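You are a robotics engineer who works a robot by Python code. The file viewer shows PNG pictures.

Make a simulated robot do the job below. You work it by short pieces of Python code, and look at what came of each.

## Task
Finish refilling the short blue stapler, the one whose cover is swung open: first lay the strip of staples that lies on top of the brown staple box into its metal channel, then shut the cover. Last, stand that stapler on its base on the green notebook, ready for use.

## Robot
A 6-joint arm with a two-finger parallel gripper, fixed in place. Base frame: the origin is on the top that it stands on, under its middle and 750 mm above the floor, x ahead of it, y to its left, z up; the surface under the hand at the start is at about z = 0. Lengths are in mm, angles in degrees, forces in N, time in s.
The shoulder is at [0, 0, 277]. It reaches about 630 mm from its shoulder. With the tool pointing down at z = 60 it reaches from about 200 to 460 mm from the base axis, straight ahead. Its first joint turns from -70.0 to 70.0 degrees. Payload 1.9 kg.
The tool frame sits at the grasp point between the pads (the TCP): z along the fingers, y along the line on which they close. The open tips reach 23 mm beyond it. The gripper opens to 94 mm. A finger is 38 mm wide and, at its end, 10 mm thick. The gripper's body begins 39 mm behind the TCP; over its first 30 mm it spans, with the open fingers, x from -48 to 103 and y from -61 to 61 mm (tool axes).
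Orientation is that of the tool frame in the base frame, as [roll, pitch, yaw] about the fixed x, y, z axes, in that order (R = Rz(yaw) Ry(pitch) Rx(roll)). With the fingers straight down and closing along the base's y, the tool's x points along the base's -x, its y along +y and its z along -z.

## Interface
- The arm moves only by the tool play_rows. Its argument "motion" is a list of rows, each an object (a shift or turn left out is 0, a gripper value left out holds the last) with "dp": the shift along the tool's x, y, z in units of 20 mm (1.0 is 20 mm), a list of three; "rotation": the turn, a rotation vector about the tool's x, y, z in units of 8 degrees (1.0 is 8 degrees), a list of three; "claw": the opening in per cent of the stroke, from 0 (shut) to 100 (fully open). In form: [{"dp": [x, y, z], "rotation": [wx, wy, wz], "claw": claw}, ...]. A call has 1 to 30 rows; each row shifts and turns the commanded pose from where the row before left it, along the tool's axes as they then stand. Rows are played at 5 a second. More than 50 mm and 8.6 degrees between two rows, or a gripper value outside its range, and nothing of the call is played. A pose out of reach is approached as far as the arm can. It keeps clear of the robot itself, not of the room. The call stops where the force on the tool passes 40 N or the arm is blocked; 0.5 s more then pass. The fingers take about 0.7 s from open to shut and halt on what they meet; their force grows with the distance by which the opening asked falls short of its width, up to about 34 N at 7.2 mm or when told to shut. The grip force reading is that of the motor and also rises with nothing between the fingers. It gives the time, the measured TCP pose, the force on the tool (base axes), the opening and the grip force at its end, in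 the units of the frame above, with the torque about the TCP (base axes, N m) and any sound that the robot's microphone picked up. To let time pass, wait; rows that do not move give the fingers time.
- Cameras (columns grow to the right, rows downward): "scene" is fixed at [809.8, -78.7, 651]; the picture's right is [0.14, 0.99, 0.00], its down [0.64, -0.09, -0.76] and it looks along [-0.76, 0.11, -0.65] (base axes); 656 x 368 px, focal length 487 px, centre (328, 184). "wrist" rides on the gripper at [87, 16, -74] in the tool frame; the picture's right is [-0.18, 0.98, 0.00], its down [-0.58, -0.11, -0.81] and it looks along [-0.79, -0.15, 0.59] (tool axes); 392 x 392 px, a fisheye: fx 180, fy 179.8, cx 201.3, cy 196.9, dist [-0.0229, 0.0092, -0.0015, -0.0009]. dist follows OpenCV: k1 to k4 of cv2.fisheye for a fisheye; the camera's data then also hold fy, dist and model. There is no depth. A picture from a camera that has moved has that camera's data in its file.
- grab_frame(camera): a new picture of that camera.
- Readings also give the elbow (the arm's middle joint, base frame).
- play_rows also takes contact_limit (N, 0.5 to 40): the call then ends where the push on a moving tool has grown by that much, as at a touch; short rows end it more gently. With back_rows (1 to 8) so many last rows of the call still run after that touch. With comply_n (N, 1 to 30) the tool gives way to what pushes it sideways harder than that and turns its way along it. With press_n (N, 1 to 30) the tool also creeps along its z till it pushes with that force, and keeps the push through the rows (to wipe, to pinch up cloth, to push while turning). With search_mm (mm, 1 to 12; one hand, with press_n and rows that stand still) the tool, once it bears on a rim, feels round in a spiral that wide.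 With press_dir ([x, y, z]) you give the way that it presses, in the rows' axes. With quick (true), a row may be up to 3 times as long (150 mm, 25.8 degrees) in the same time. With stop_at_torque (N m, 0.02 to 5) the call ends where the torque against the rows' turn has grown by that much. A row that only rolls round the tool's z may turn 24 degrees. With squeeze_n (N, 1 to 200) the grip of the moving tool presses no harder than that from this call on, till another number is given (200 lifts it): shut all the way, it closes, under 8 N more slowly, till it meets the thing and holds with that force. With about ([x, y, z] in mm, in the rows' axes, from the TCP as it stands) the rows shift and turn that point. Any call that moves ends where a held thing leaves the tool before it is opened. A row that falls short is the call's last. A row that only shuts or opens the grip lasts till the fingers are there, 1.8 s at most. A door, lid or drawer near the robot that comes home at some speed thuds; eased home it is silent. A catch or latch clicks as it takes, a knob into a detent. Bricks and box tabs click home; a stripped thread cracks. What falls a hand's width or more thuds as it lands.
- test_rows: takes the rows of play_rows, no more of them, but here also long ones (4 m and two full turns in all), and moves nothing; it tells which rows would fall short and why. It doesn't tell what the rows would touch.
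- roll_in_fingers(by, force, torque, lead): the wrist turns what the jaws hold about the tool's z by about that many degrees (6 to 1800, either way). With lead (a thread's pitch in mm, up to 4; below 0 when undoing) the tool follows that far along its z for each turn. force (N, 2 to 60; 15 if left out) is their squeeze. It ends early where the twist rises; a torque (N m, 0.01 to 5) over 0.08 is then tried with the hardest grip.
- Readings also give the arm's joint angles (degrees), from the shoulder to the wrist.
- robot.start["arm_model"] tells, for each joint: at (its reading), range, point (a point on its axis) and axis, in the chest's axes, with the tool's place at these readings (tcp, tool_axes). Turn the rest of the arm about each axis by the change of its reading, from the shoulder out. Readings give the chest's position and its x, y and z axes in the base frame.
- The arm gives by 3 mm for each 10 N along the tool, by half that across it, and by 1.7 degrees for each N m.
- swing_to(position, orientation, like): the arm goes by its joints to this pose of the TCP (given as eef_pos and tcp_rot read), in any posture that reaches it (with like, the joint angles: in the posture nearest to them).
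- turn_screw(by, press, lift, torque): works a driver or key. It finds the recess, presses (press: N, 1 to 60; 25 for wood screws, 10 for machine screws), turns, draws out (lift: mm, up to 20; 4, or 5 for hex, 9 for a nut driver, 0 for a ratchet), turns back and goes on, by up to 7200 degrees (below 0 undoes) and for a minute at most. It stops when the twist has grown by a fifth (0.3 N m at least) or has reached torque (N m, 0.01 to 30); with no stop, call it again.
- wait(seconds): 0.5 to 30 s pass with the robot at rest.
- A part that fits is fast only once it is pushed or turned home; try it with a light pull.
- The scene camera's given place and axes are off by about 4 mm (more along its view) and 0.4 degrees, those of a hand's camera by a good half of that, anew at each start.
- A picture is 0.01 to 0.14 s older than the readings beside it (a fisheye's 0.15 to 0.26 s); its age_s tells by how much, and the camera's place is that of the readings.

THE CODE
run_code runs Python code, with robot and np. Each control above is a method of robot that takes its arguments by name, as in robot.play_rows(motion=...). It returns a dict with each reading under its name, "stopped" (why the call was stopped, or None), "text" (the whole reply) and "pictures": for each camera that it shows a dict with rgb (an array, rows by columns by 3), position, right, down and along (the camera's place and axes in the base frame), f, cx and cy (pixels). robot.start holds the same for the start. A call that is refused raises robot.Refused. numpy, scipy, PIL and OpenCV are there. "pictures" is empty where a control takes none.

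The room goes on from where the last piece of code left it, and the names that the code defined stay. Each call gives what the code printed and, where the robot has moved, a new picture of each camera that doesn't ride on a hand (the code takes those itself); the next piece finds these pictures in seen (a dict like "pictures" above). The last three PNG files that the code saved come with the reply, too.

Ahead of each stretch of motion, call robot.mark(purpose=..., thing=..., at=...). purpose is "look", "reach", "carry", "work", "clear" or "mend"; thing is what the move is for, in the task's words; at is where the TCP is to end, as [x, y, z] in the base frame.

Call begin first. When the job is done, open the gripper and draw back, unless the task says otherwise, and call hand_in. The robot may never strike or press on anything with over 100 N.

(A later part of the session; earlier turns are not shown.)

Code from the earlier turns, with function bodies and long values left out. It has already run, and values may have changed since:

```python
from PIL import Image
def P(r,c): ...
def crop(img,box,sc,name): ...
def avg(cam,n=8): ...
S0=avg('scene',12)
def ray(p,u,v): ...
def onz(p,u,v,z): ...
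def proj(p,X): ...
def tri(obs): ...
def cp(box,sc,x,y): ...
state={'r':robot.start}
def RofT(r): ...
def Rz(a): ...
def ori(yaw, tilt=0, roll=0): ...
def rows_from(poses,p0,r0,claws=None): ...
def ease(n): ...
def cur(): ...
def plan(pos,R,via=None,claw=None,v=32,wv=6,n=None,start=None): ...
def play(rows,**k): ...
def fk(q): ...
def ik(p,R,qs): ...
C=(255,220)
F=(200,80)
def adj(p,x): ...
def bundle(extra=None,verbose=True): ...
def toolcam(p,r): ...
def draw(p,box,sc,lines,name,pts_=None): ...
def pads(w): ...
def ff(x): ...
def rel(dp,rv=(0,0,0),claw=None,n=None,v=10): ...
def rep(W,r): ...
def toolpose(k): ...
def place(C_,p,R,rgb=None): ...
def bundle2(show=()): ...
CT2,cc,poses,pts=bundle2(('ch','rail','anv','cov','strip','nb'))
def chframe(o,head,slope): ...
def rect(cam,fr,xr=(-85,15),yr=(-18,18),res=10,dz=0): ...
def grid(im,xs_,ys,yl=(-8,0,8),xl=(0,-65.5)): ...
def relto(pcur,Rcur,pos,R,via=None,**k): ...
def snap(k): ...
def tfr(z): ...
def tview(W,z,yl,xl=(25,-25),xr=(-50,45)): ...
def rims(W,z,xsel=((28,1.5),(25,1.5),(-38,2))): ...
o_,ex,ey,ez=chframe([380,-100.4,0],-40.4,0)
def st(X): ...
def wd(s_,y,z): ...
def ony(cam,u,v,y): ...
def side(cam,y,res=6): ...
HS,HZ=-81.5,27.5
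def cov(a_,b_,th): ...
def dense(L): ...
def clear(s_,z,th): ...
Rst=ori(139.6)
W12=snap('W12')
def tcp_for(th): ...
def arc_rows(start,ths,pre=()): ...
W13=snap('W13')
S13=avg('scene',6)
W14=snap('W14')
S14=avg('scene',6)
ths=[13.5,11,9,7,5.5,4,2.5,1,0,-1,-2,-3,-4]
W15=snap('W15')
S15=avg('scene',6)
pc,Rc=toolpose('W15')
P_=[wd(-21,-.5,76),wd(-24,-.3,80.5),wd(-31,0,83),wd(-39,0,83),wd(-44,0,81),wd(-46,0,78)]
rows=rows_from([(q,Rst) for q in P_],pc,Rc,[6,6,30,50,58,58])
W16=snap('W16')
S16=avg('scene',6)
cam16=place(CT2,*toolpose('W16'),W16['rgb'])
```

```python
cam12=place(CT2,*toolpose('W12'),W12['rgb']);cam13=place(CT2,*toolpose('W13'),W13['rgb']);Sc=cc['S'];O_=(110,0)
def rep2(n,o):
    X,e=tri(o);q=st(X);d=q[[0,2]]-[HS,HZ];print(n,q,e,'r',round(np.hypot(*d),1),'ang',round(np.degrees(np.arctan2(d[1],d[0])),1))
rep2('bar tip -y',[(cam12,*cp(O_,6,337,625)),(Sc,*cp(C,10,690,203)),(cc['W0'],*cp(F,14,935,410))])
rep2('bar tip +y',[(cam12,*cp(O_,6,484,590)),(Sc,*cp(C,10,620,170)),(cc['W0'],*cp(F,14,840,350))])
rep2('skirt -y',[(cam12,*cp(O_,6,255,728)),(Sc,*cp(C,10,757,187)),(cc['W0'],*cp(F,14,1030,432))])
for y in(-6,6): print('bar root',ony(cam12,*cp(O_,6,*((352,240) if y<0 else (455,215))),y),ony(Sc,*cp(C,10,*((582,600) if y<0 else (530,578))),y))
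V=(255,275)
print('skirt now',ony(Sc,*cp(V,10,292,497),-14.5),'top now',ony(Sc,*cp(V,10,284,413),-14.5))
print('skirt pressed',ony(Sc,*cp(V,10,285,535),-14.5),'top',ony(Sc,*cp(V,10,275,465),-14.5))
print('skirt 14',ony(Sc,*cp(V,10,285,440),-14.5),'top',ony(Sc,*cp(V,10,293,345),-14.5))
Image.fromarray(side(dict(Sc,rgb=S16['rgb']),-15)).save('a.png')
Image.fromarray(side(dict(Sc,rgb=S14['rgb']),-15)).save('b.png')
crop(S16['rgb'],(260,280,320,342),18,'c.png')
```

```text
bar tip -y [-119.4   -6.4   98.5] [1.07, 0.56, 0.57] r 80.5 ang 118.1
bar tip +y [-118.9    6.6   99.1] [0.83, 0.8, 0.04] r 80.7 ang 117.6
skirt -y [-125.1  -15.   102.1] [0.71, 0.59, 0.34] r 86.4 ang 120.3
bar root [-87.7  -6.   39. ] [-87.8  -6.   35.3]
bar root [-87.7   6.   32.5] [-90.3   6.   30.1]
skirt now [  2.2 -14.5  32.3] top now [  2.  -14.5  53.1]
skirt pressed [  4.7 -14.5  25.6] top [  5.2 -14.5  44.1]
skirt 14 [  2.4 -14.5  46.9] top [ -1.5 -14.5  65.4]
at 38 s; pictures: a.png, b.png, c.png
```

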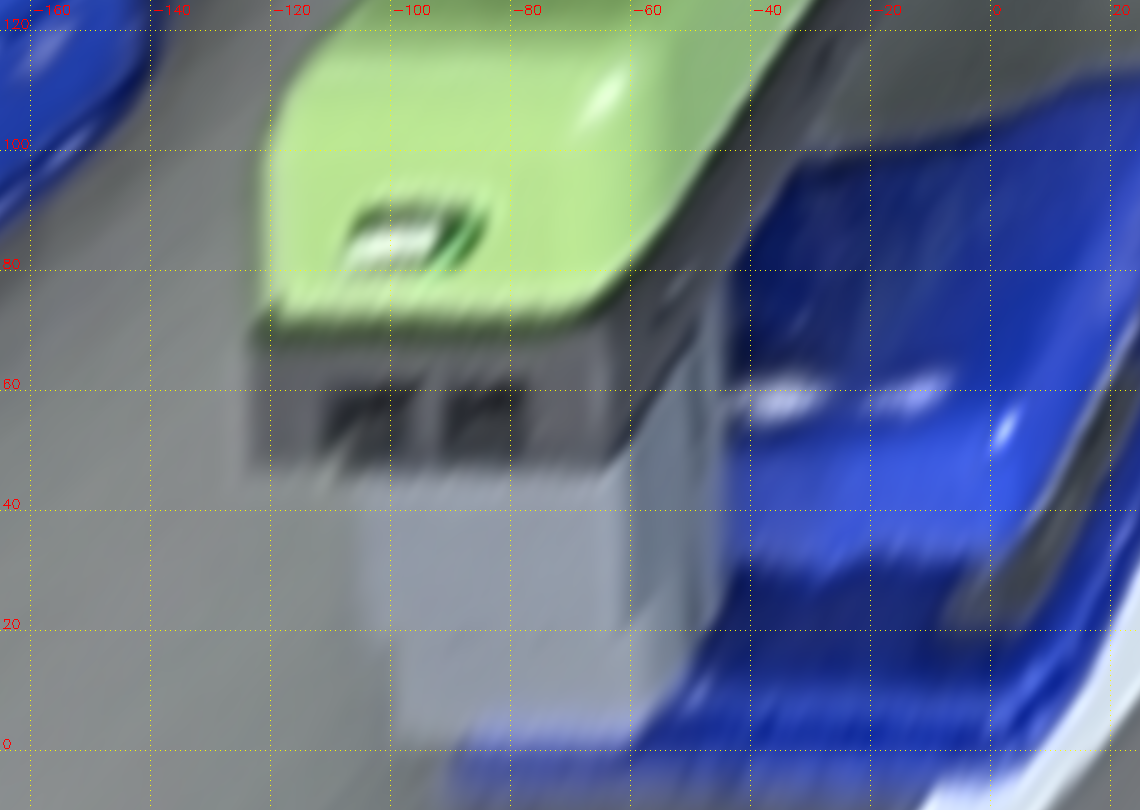

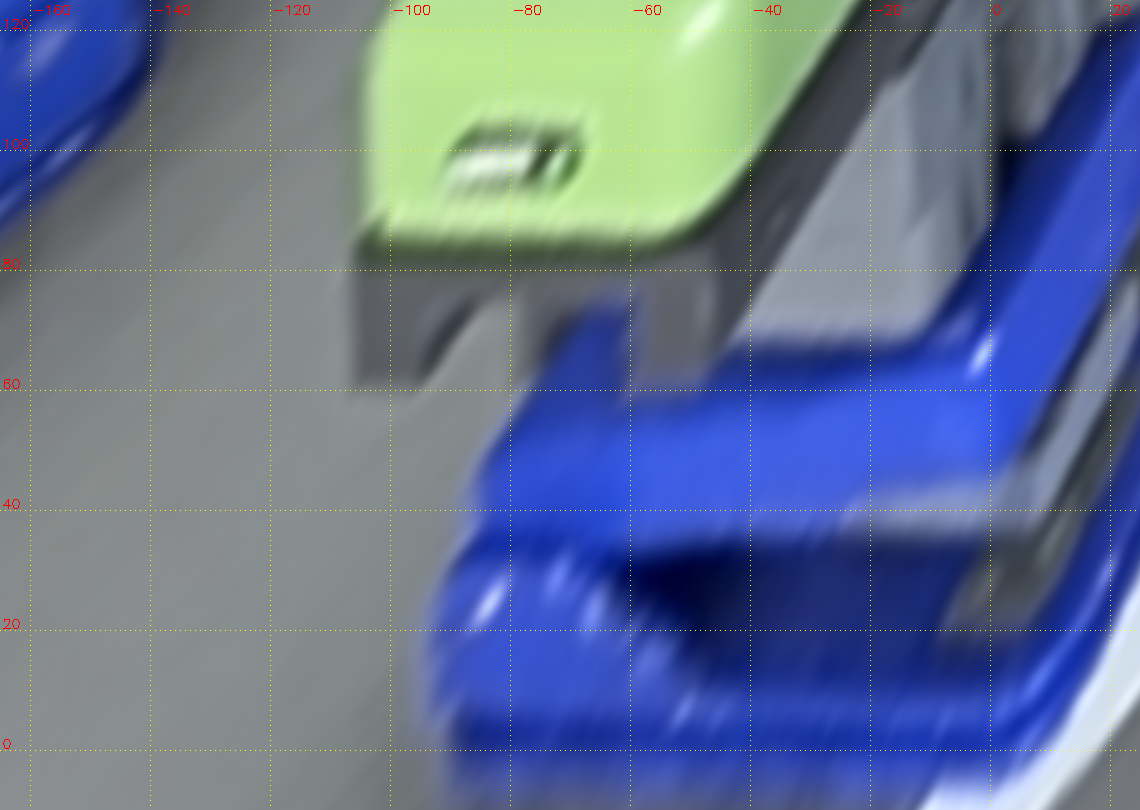

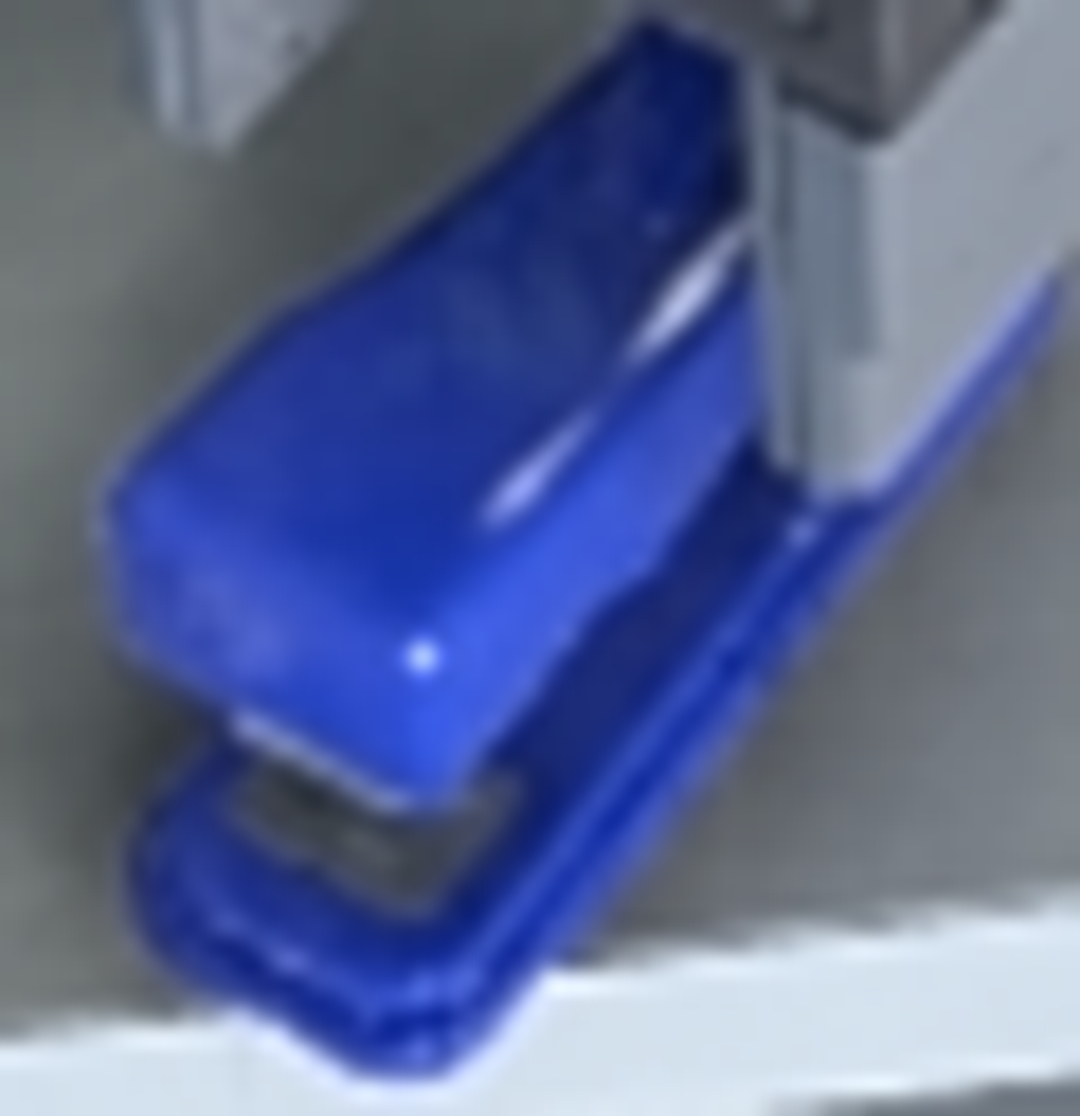

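```python
pc,Rc=toolpose('W16');g=wd(-46,-0.6,27.5)
rows=relto(pc,Rc,g,Rst,n=7)
robot.mark(purpose='reach',thing='short blue stapler',at=g.round(1).tolist())
play(rows+[{'dp':[0,0,0]},{'claw':0},{'dp':[0,0,0]},{'dp':[0,0,0]}],squeeze_n=15)
W17=snap('W17');S17=avg('scene',6);print(st(toolpose('W17')[0]))
crop(W17['rgb'],(110,60,290,230),6,'a.png')
crop(S17['rgb'],(245,270,335,350),12,'b.png')
nbp=[onz(Sc,*cp((20,170),5,x,y),11) for x,y in[(877,48),(1224,97),(1035,487),(636,418)]];print(nbp,np.mean(nbp,0))
d=nbp[3]-nbp[2]+nbp[0]-nbp[1];print(np.degrees(np.arctan2(d[1],d[0])))
```

```text
clock: 41.4
eef_pos: [346.0, -68.5, 27.8]
tcp_rot: [179.9, 0.0, -40.2]
force: [1.3, 0.3, 0.8]
mean force: [-0.16, -0.01, -0.07]
torque: [-0.03, -0.04, -0.01]
gripper_width: 35.5
grip_force: 13.3
joint angles: [11.2, 64.3, 0.0, 90.4, -7.5, 29.4, -158.5]
elbow: [236.2, -46.1, 366.4]
joints allow a turn about the tool's z of: [330.0, -10.0]
chest position: [-0.5, -0.1, 277.0]
chest axes: [[1.0, 0.0, 0.0], [0.0, 1.0, 0.0], [0.0, 0.0, 1.0]]
fk [344.3 -68.2  27.3] eef [346.0, -68.5, 27.8] cam->tcp [342.1 -68.9  29.2]
[-48.   -1.   28.1]
[array([   2.6, -248.8,   11. ]), array([  54.6, -107.5,   11. ]), array([ 249.9, -179.7,   11. ]), array([ 198.3, -319.1,   11. ])] [ 126.3 -213.8   11. ]
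-110.24628531423159
at 41 s; pictures: scene, a.png, b.png
```

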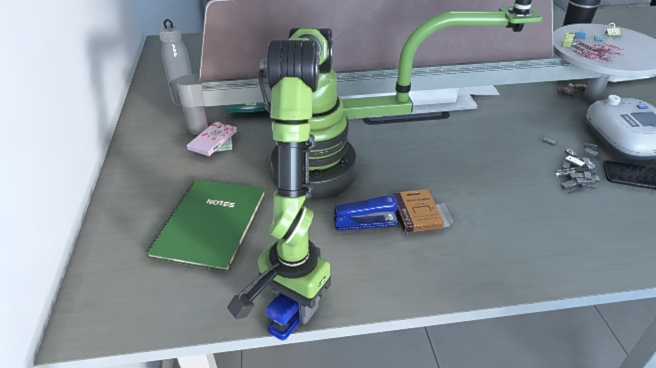

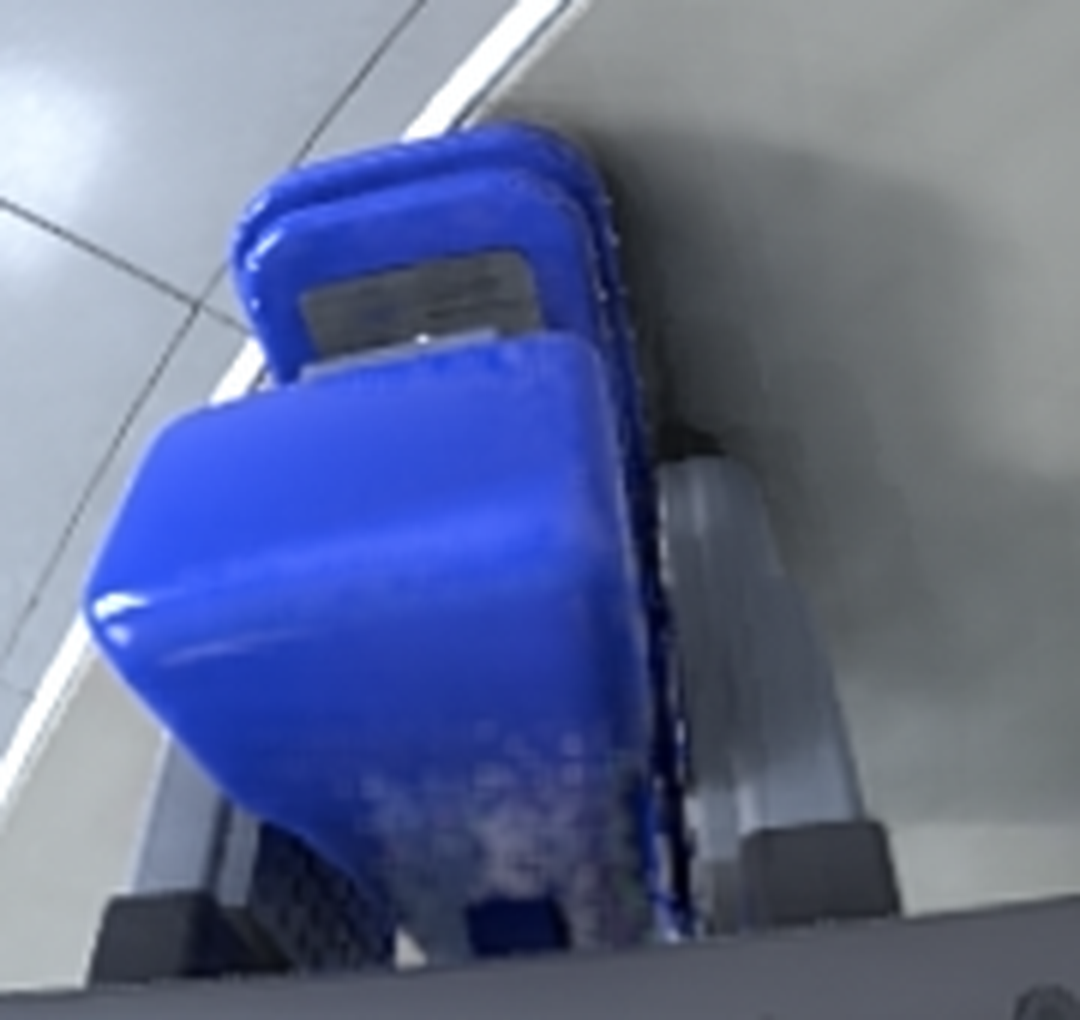

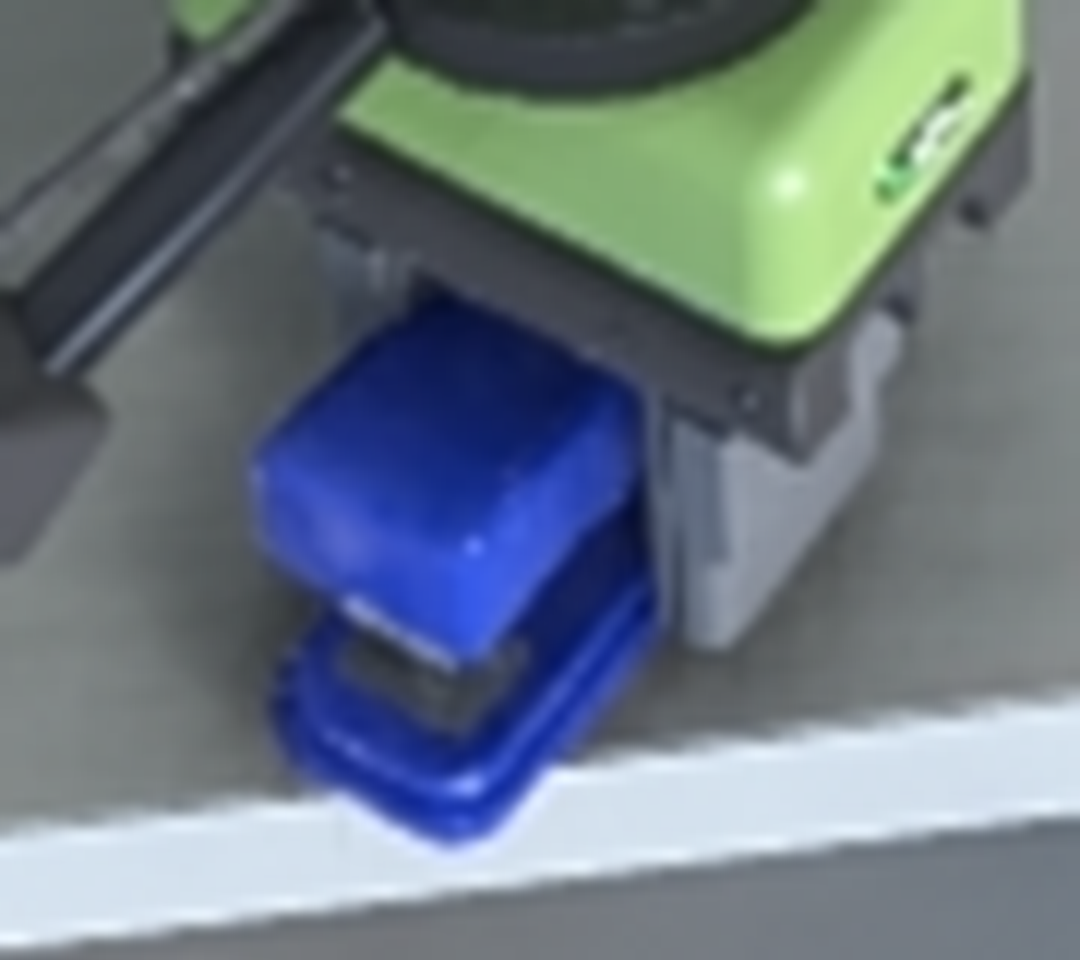

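```python
pc,Rc=toolpose('W17');T=np.array([153,-214,46.]);Rn=ori(69.8)
rows=relto(pc,Rc,T,Rn,via=[pc+[0,0,75],T+[25,5,65]],n=16)
t=robot.test_rows(motion=rows);print(t['text']);assert 'every row' in t['text']
print(ik(T,Rn,state['r']['joint angles']))
robot.mark(purpose='carry',thing='short blue stapler',at=[153,-214,39])
play(rows)
W18=snap('W18');S18=avg('scene',6);print(toolpose('W18')[0])
crop(W18['rgb'],(0,0,392,260),3,'a.png')
crop(S18['rgb'],(135,140,295,285),8,'b.png')
```

```text
every row is in reach
(array([  54.4,   53.1,    0. ,  121.8,   -1.5,    6. , -125.7]), np.float64(6.45347424152218e-12))
clock: 45.1
eef_pos: [153.9, -213.7, 44.4]
tcp_rot: [179.9, 0.3, -110.5]
force: [-0.9, 0.5, -1.2]
torque: [0.04, -0.03, 0.01]
gripper_width: 35.5
grip_force: 13.3
joint angles: [54.4, 53.2, 0.0, 121.6, 0.5, 6.3, -127.6]
elbow: [130.3, -183.3, 409.8]
joints allow a turn about the tool's z of: [300.0, -50.0]
chest position: [-0.5, -0.1, 277.0]
chest axes: [[1.0, 0.0, 0.0], [0.0, 1.0, 0.0], [0.0, 0.0, 1.0]]
fk [ 153.5 -213.3   45.6] eef [153.9, -213.7, 44.4] cam->tcp [ 152.6 -213.9   47.1]
[ 153.3 -213.6   45.7]
at 45 s; pictures: scene, a.png, b.png
```

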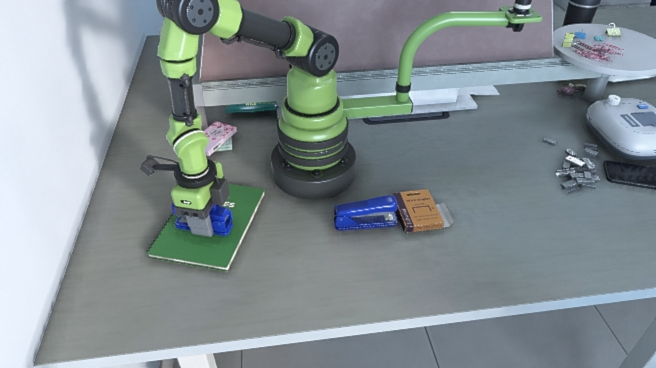

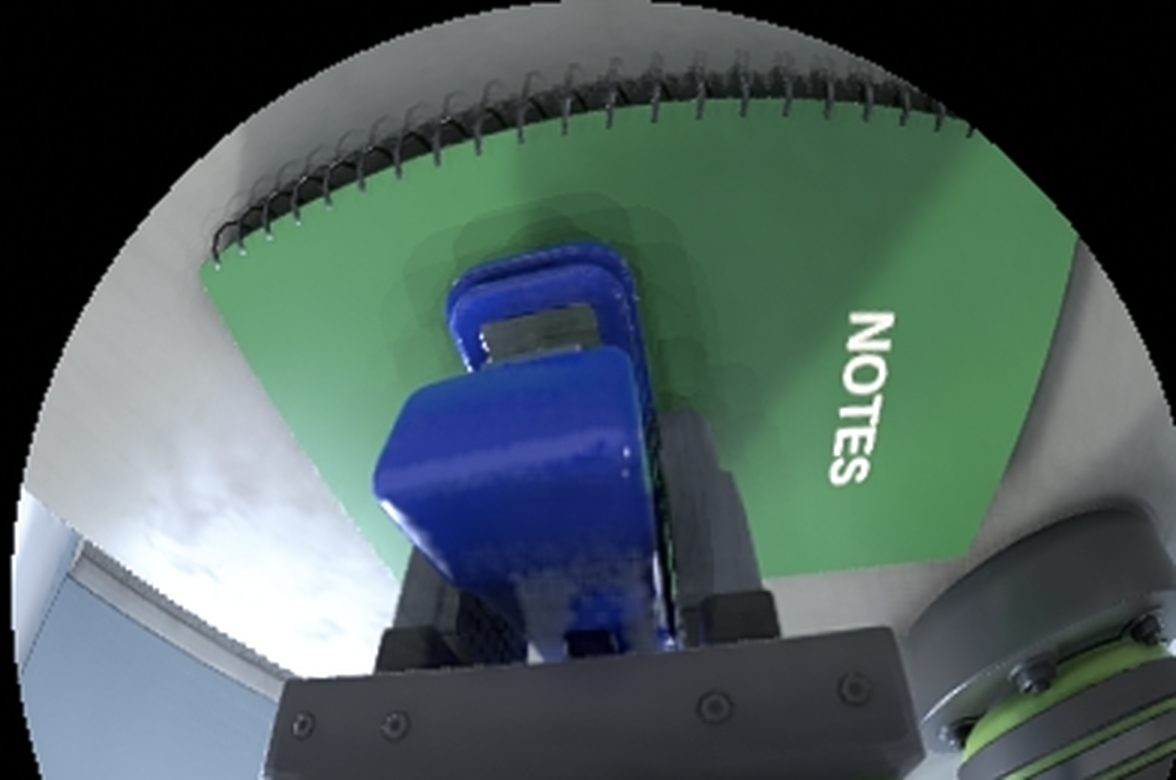

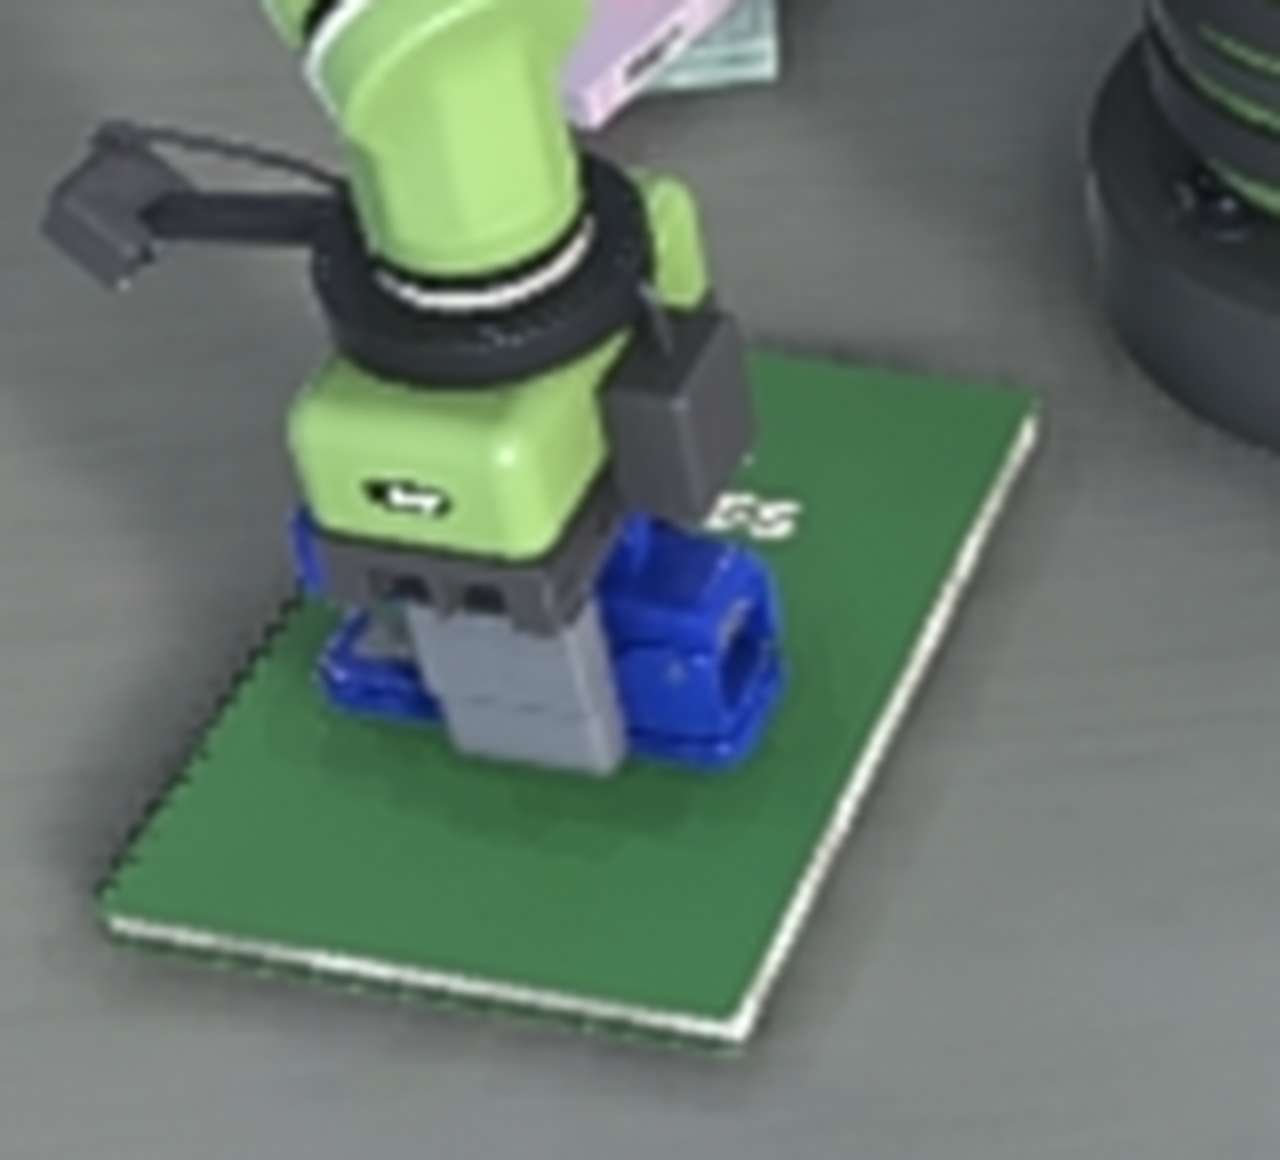

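```python
robot.mark(purpose='carry',thing='short blue stapler',at=[153,-214,38.5])
r=play([{'dp':[0,0,d/20]} for d in(2,1.8,1.4,1,1,1,1,1,1)],contact_limit=2.5)
print(fk(r['joint angles'])[0])
```

```text
clock: 46.4
eef_pos: [153.9, -214.9, 40.7]
tcp_rot: [-180.0, 0.2, -110.3]
force: [0.3, 1.2, -0.2]
torque: [-0.07, 0.01, 0.05]
gripper_width: 35.5
grip_force: 12.7
joint angles: [54.5, 54.3, 0.0, 121.0, 0.2, 5.5, -127.1]
elbow: [131.0, -182.0, 408.5]
joints allow a turn about the tool's z of: [300.0, -50.0]
chest position: [-0.5, -0.1, 277.0]
chest axes: [[1.0, 0.0, 0.0], [0.0, 1.0, 0.0], [0.0, 0.0, 1.0]]
stopped in row 4: the force on the tool changed by as much as was asked; the commanded pose now lies on the row's line, as far along as the tool got
[ 153.7 -214.8   40.9]
at 46 s; pictures: scene
```

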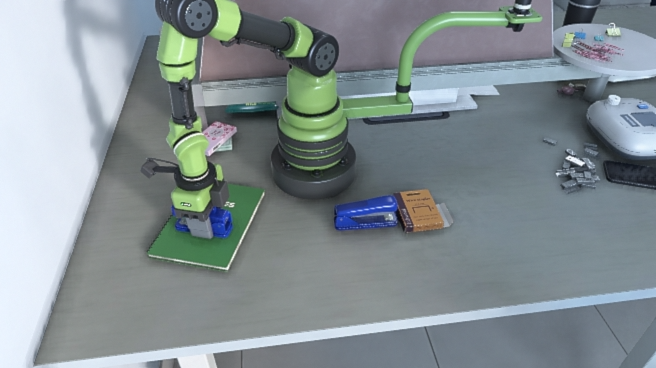

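```python
p0,r0=cur();E_=p0+[0,0,125]
up=plan(E_,r0,n=8)
for i,row in enumerate(up): row['claw']=min(100,70+8*i)
rows=[{'claw':48},{'claw':62}]+up
t=robot.test_rows(motion=rows);print(t['text']);assert 'every row' in t['text']
robot.mark(purpose='clear',thing='short blue stapler',at=E_.round(1).tolist())
play(rows)
W19=snap('W19');S19=avg('scene',10)
crop(W19['rgb'],(90,20,310,220),5,'a.png')
crop(S19['rgb'],(140,175,270,275),10,'b.png')
d=np.abs(S19['rgb'].astype(int)-S0['rgb']).max(2)
Image.fromarray(np.vstack([S19['rgb'],np.repeat(np.clip(d*4,0,255).astype(np.uint8)[...,None],3,2)])).resize((984,1104)).save('c.png')
```

```text
every row is in reach
clock: 49.3
eef_pos: [153.3, -215.9, 166.5]
tcp_rot: [-180.0, 0.1, -110.4]
force: [0.1, -0.2, -0.4]
torque: [0.03, 0.02, -0.04]
gripper_width: 93.8
grip_force: 0.1
joint angles: [54.5, 27.3, 0.0, 121.7, -9.1, 36.0, -133.4]
elbow: [81.6, -114.5, 495.6]
joints allow a turn about the tool's z of: [300.0, -40.0]
chest position: [-0.5, -0.1, 277.0]
chest axes: [[1.0, 0.0, 0.0], [0.0, 1.0, 0.0], [0.0, 0.0, 1.0]]
fk [ 153.9 -215.5  166.9] eef [153.3, -215.9, 166.5] cam->tcp [ 152.4 -215.9  166.8]
at 49 s; pictures: scene, a.png, b.png, c.png
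```

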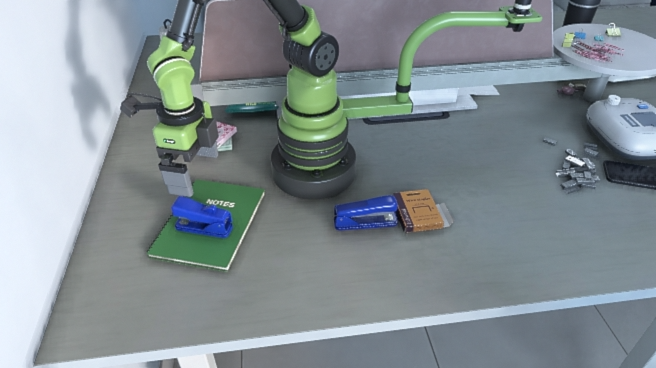

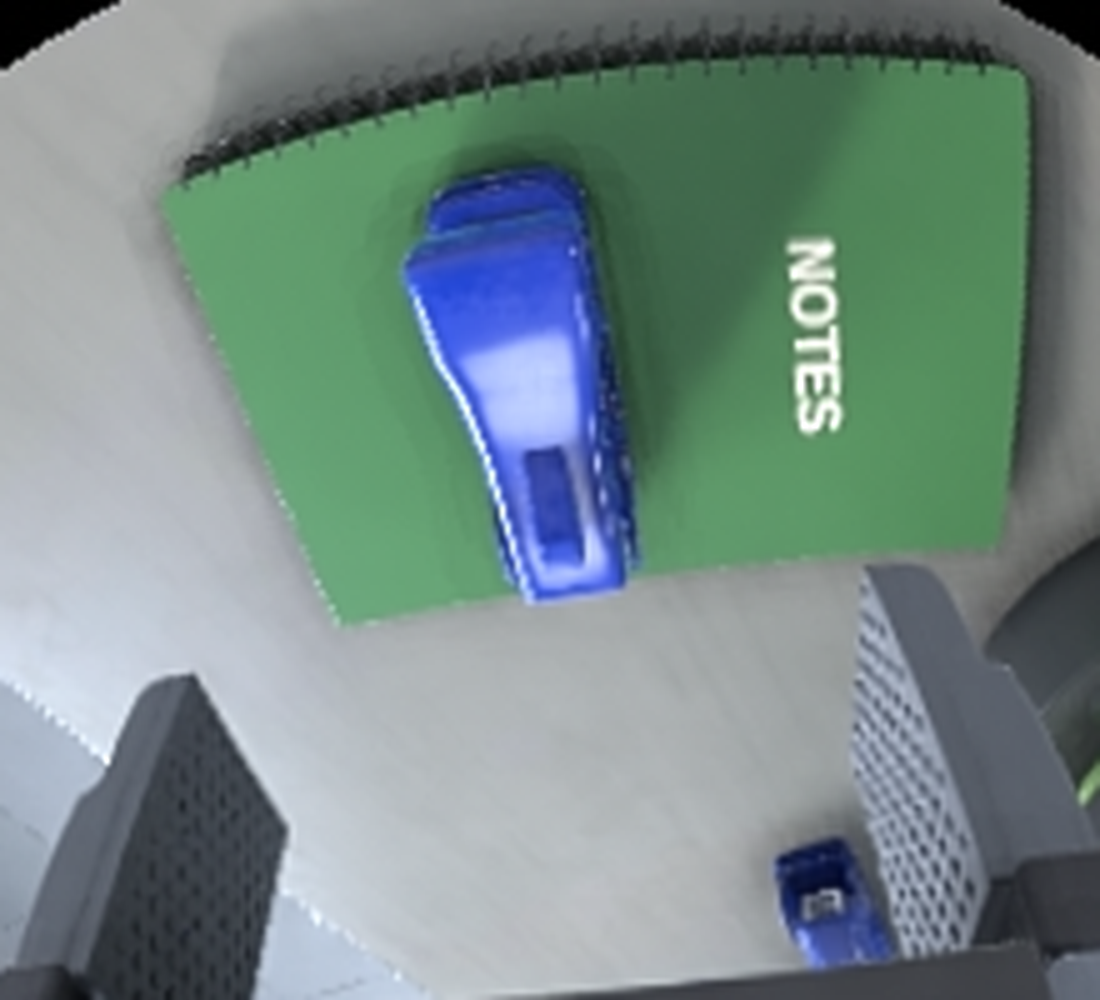

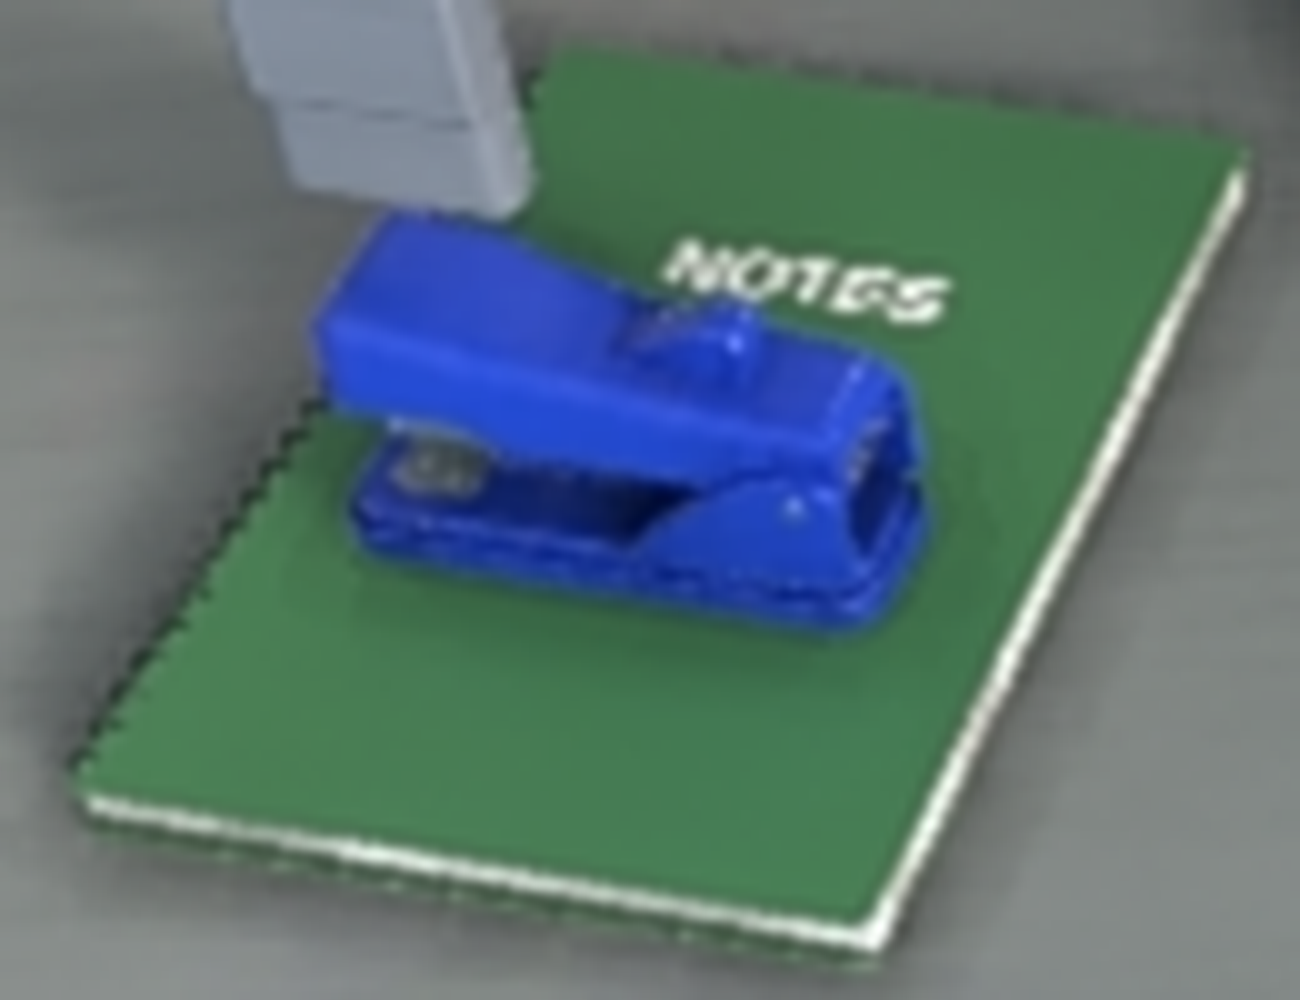

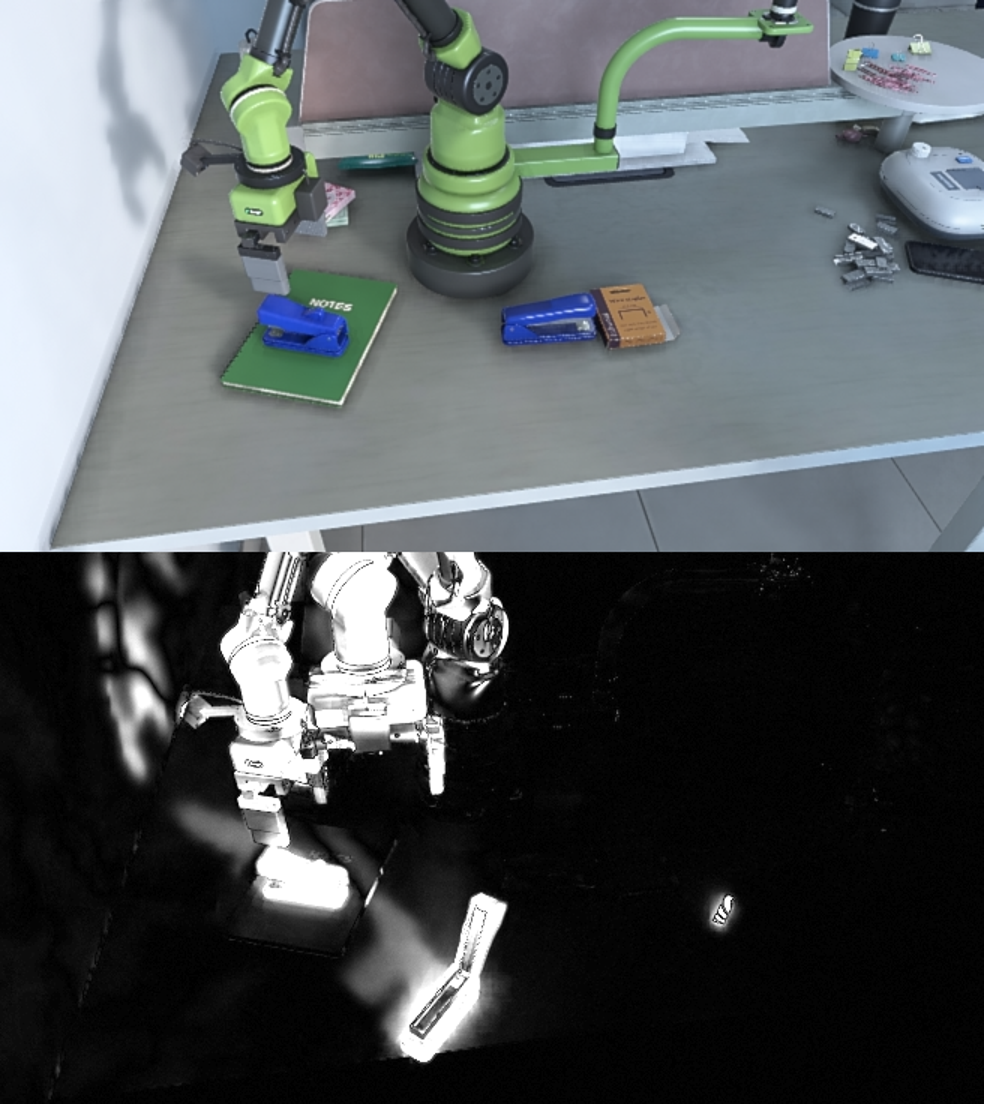

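Request:
hand_in()

```text
Handed in.
```

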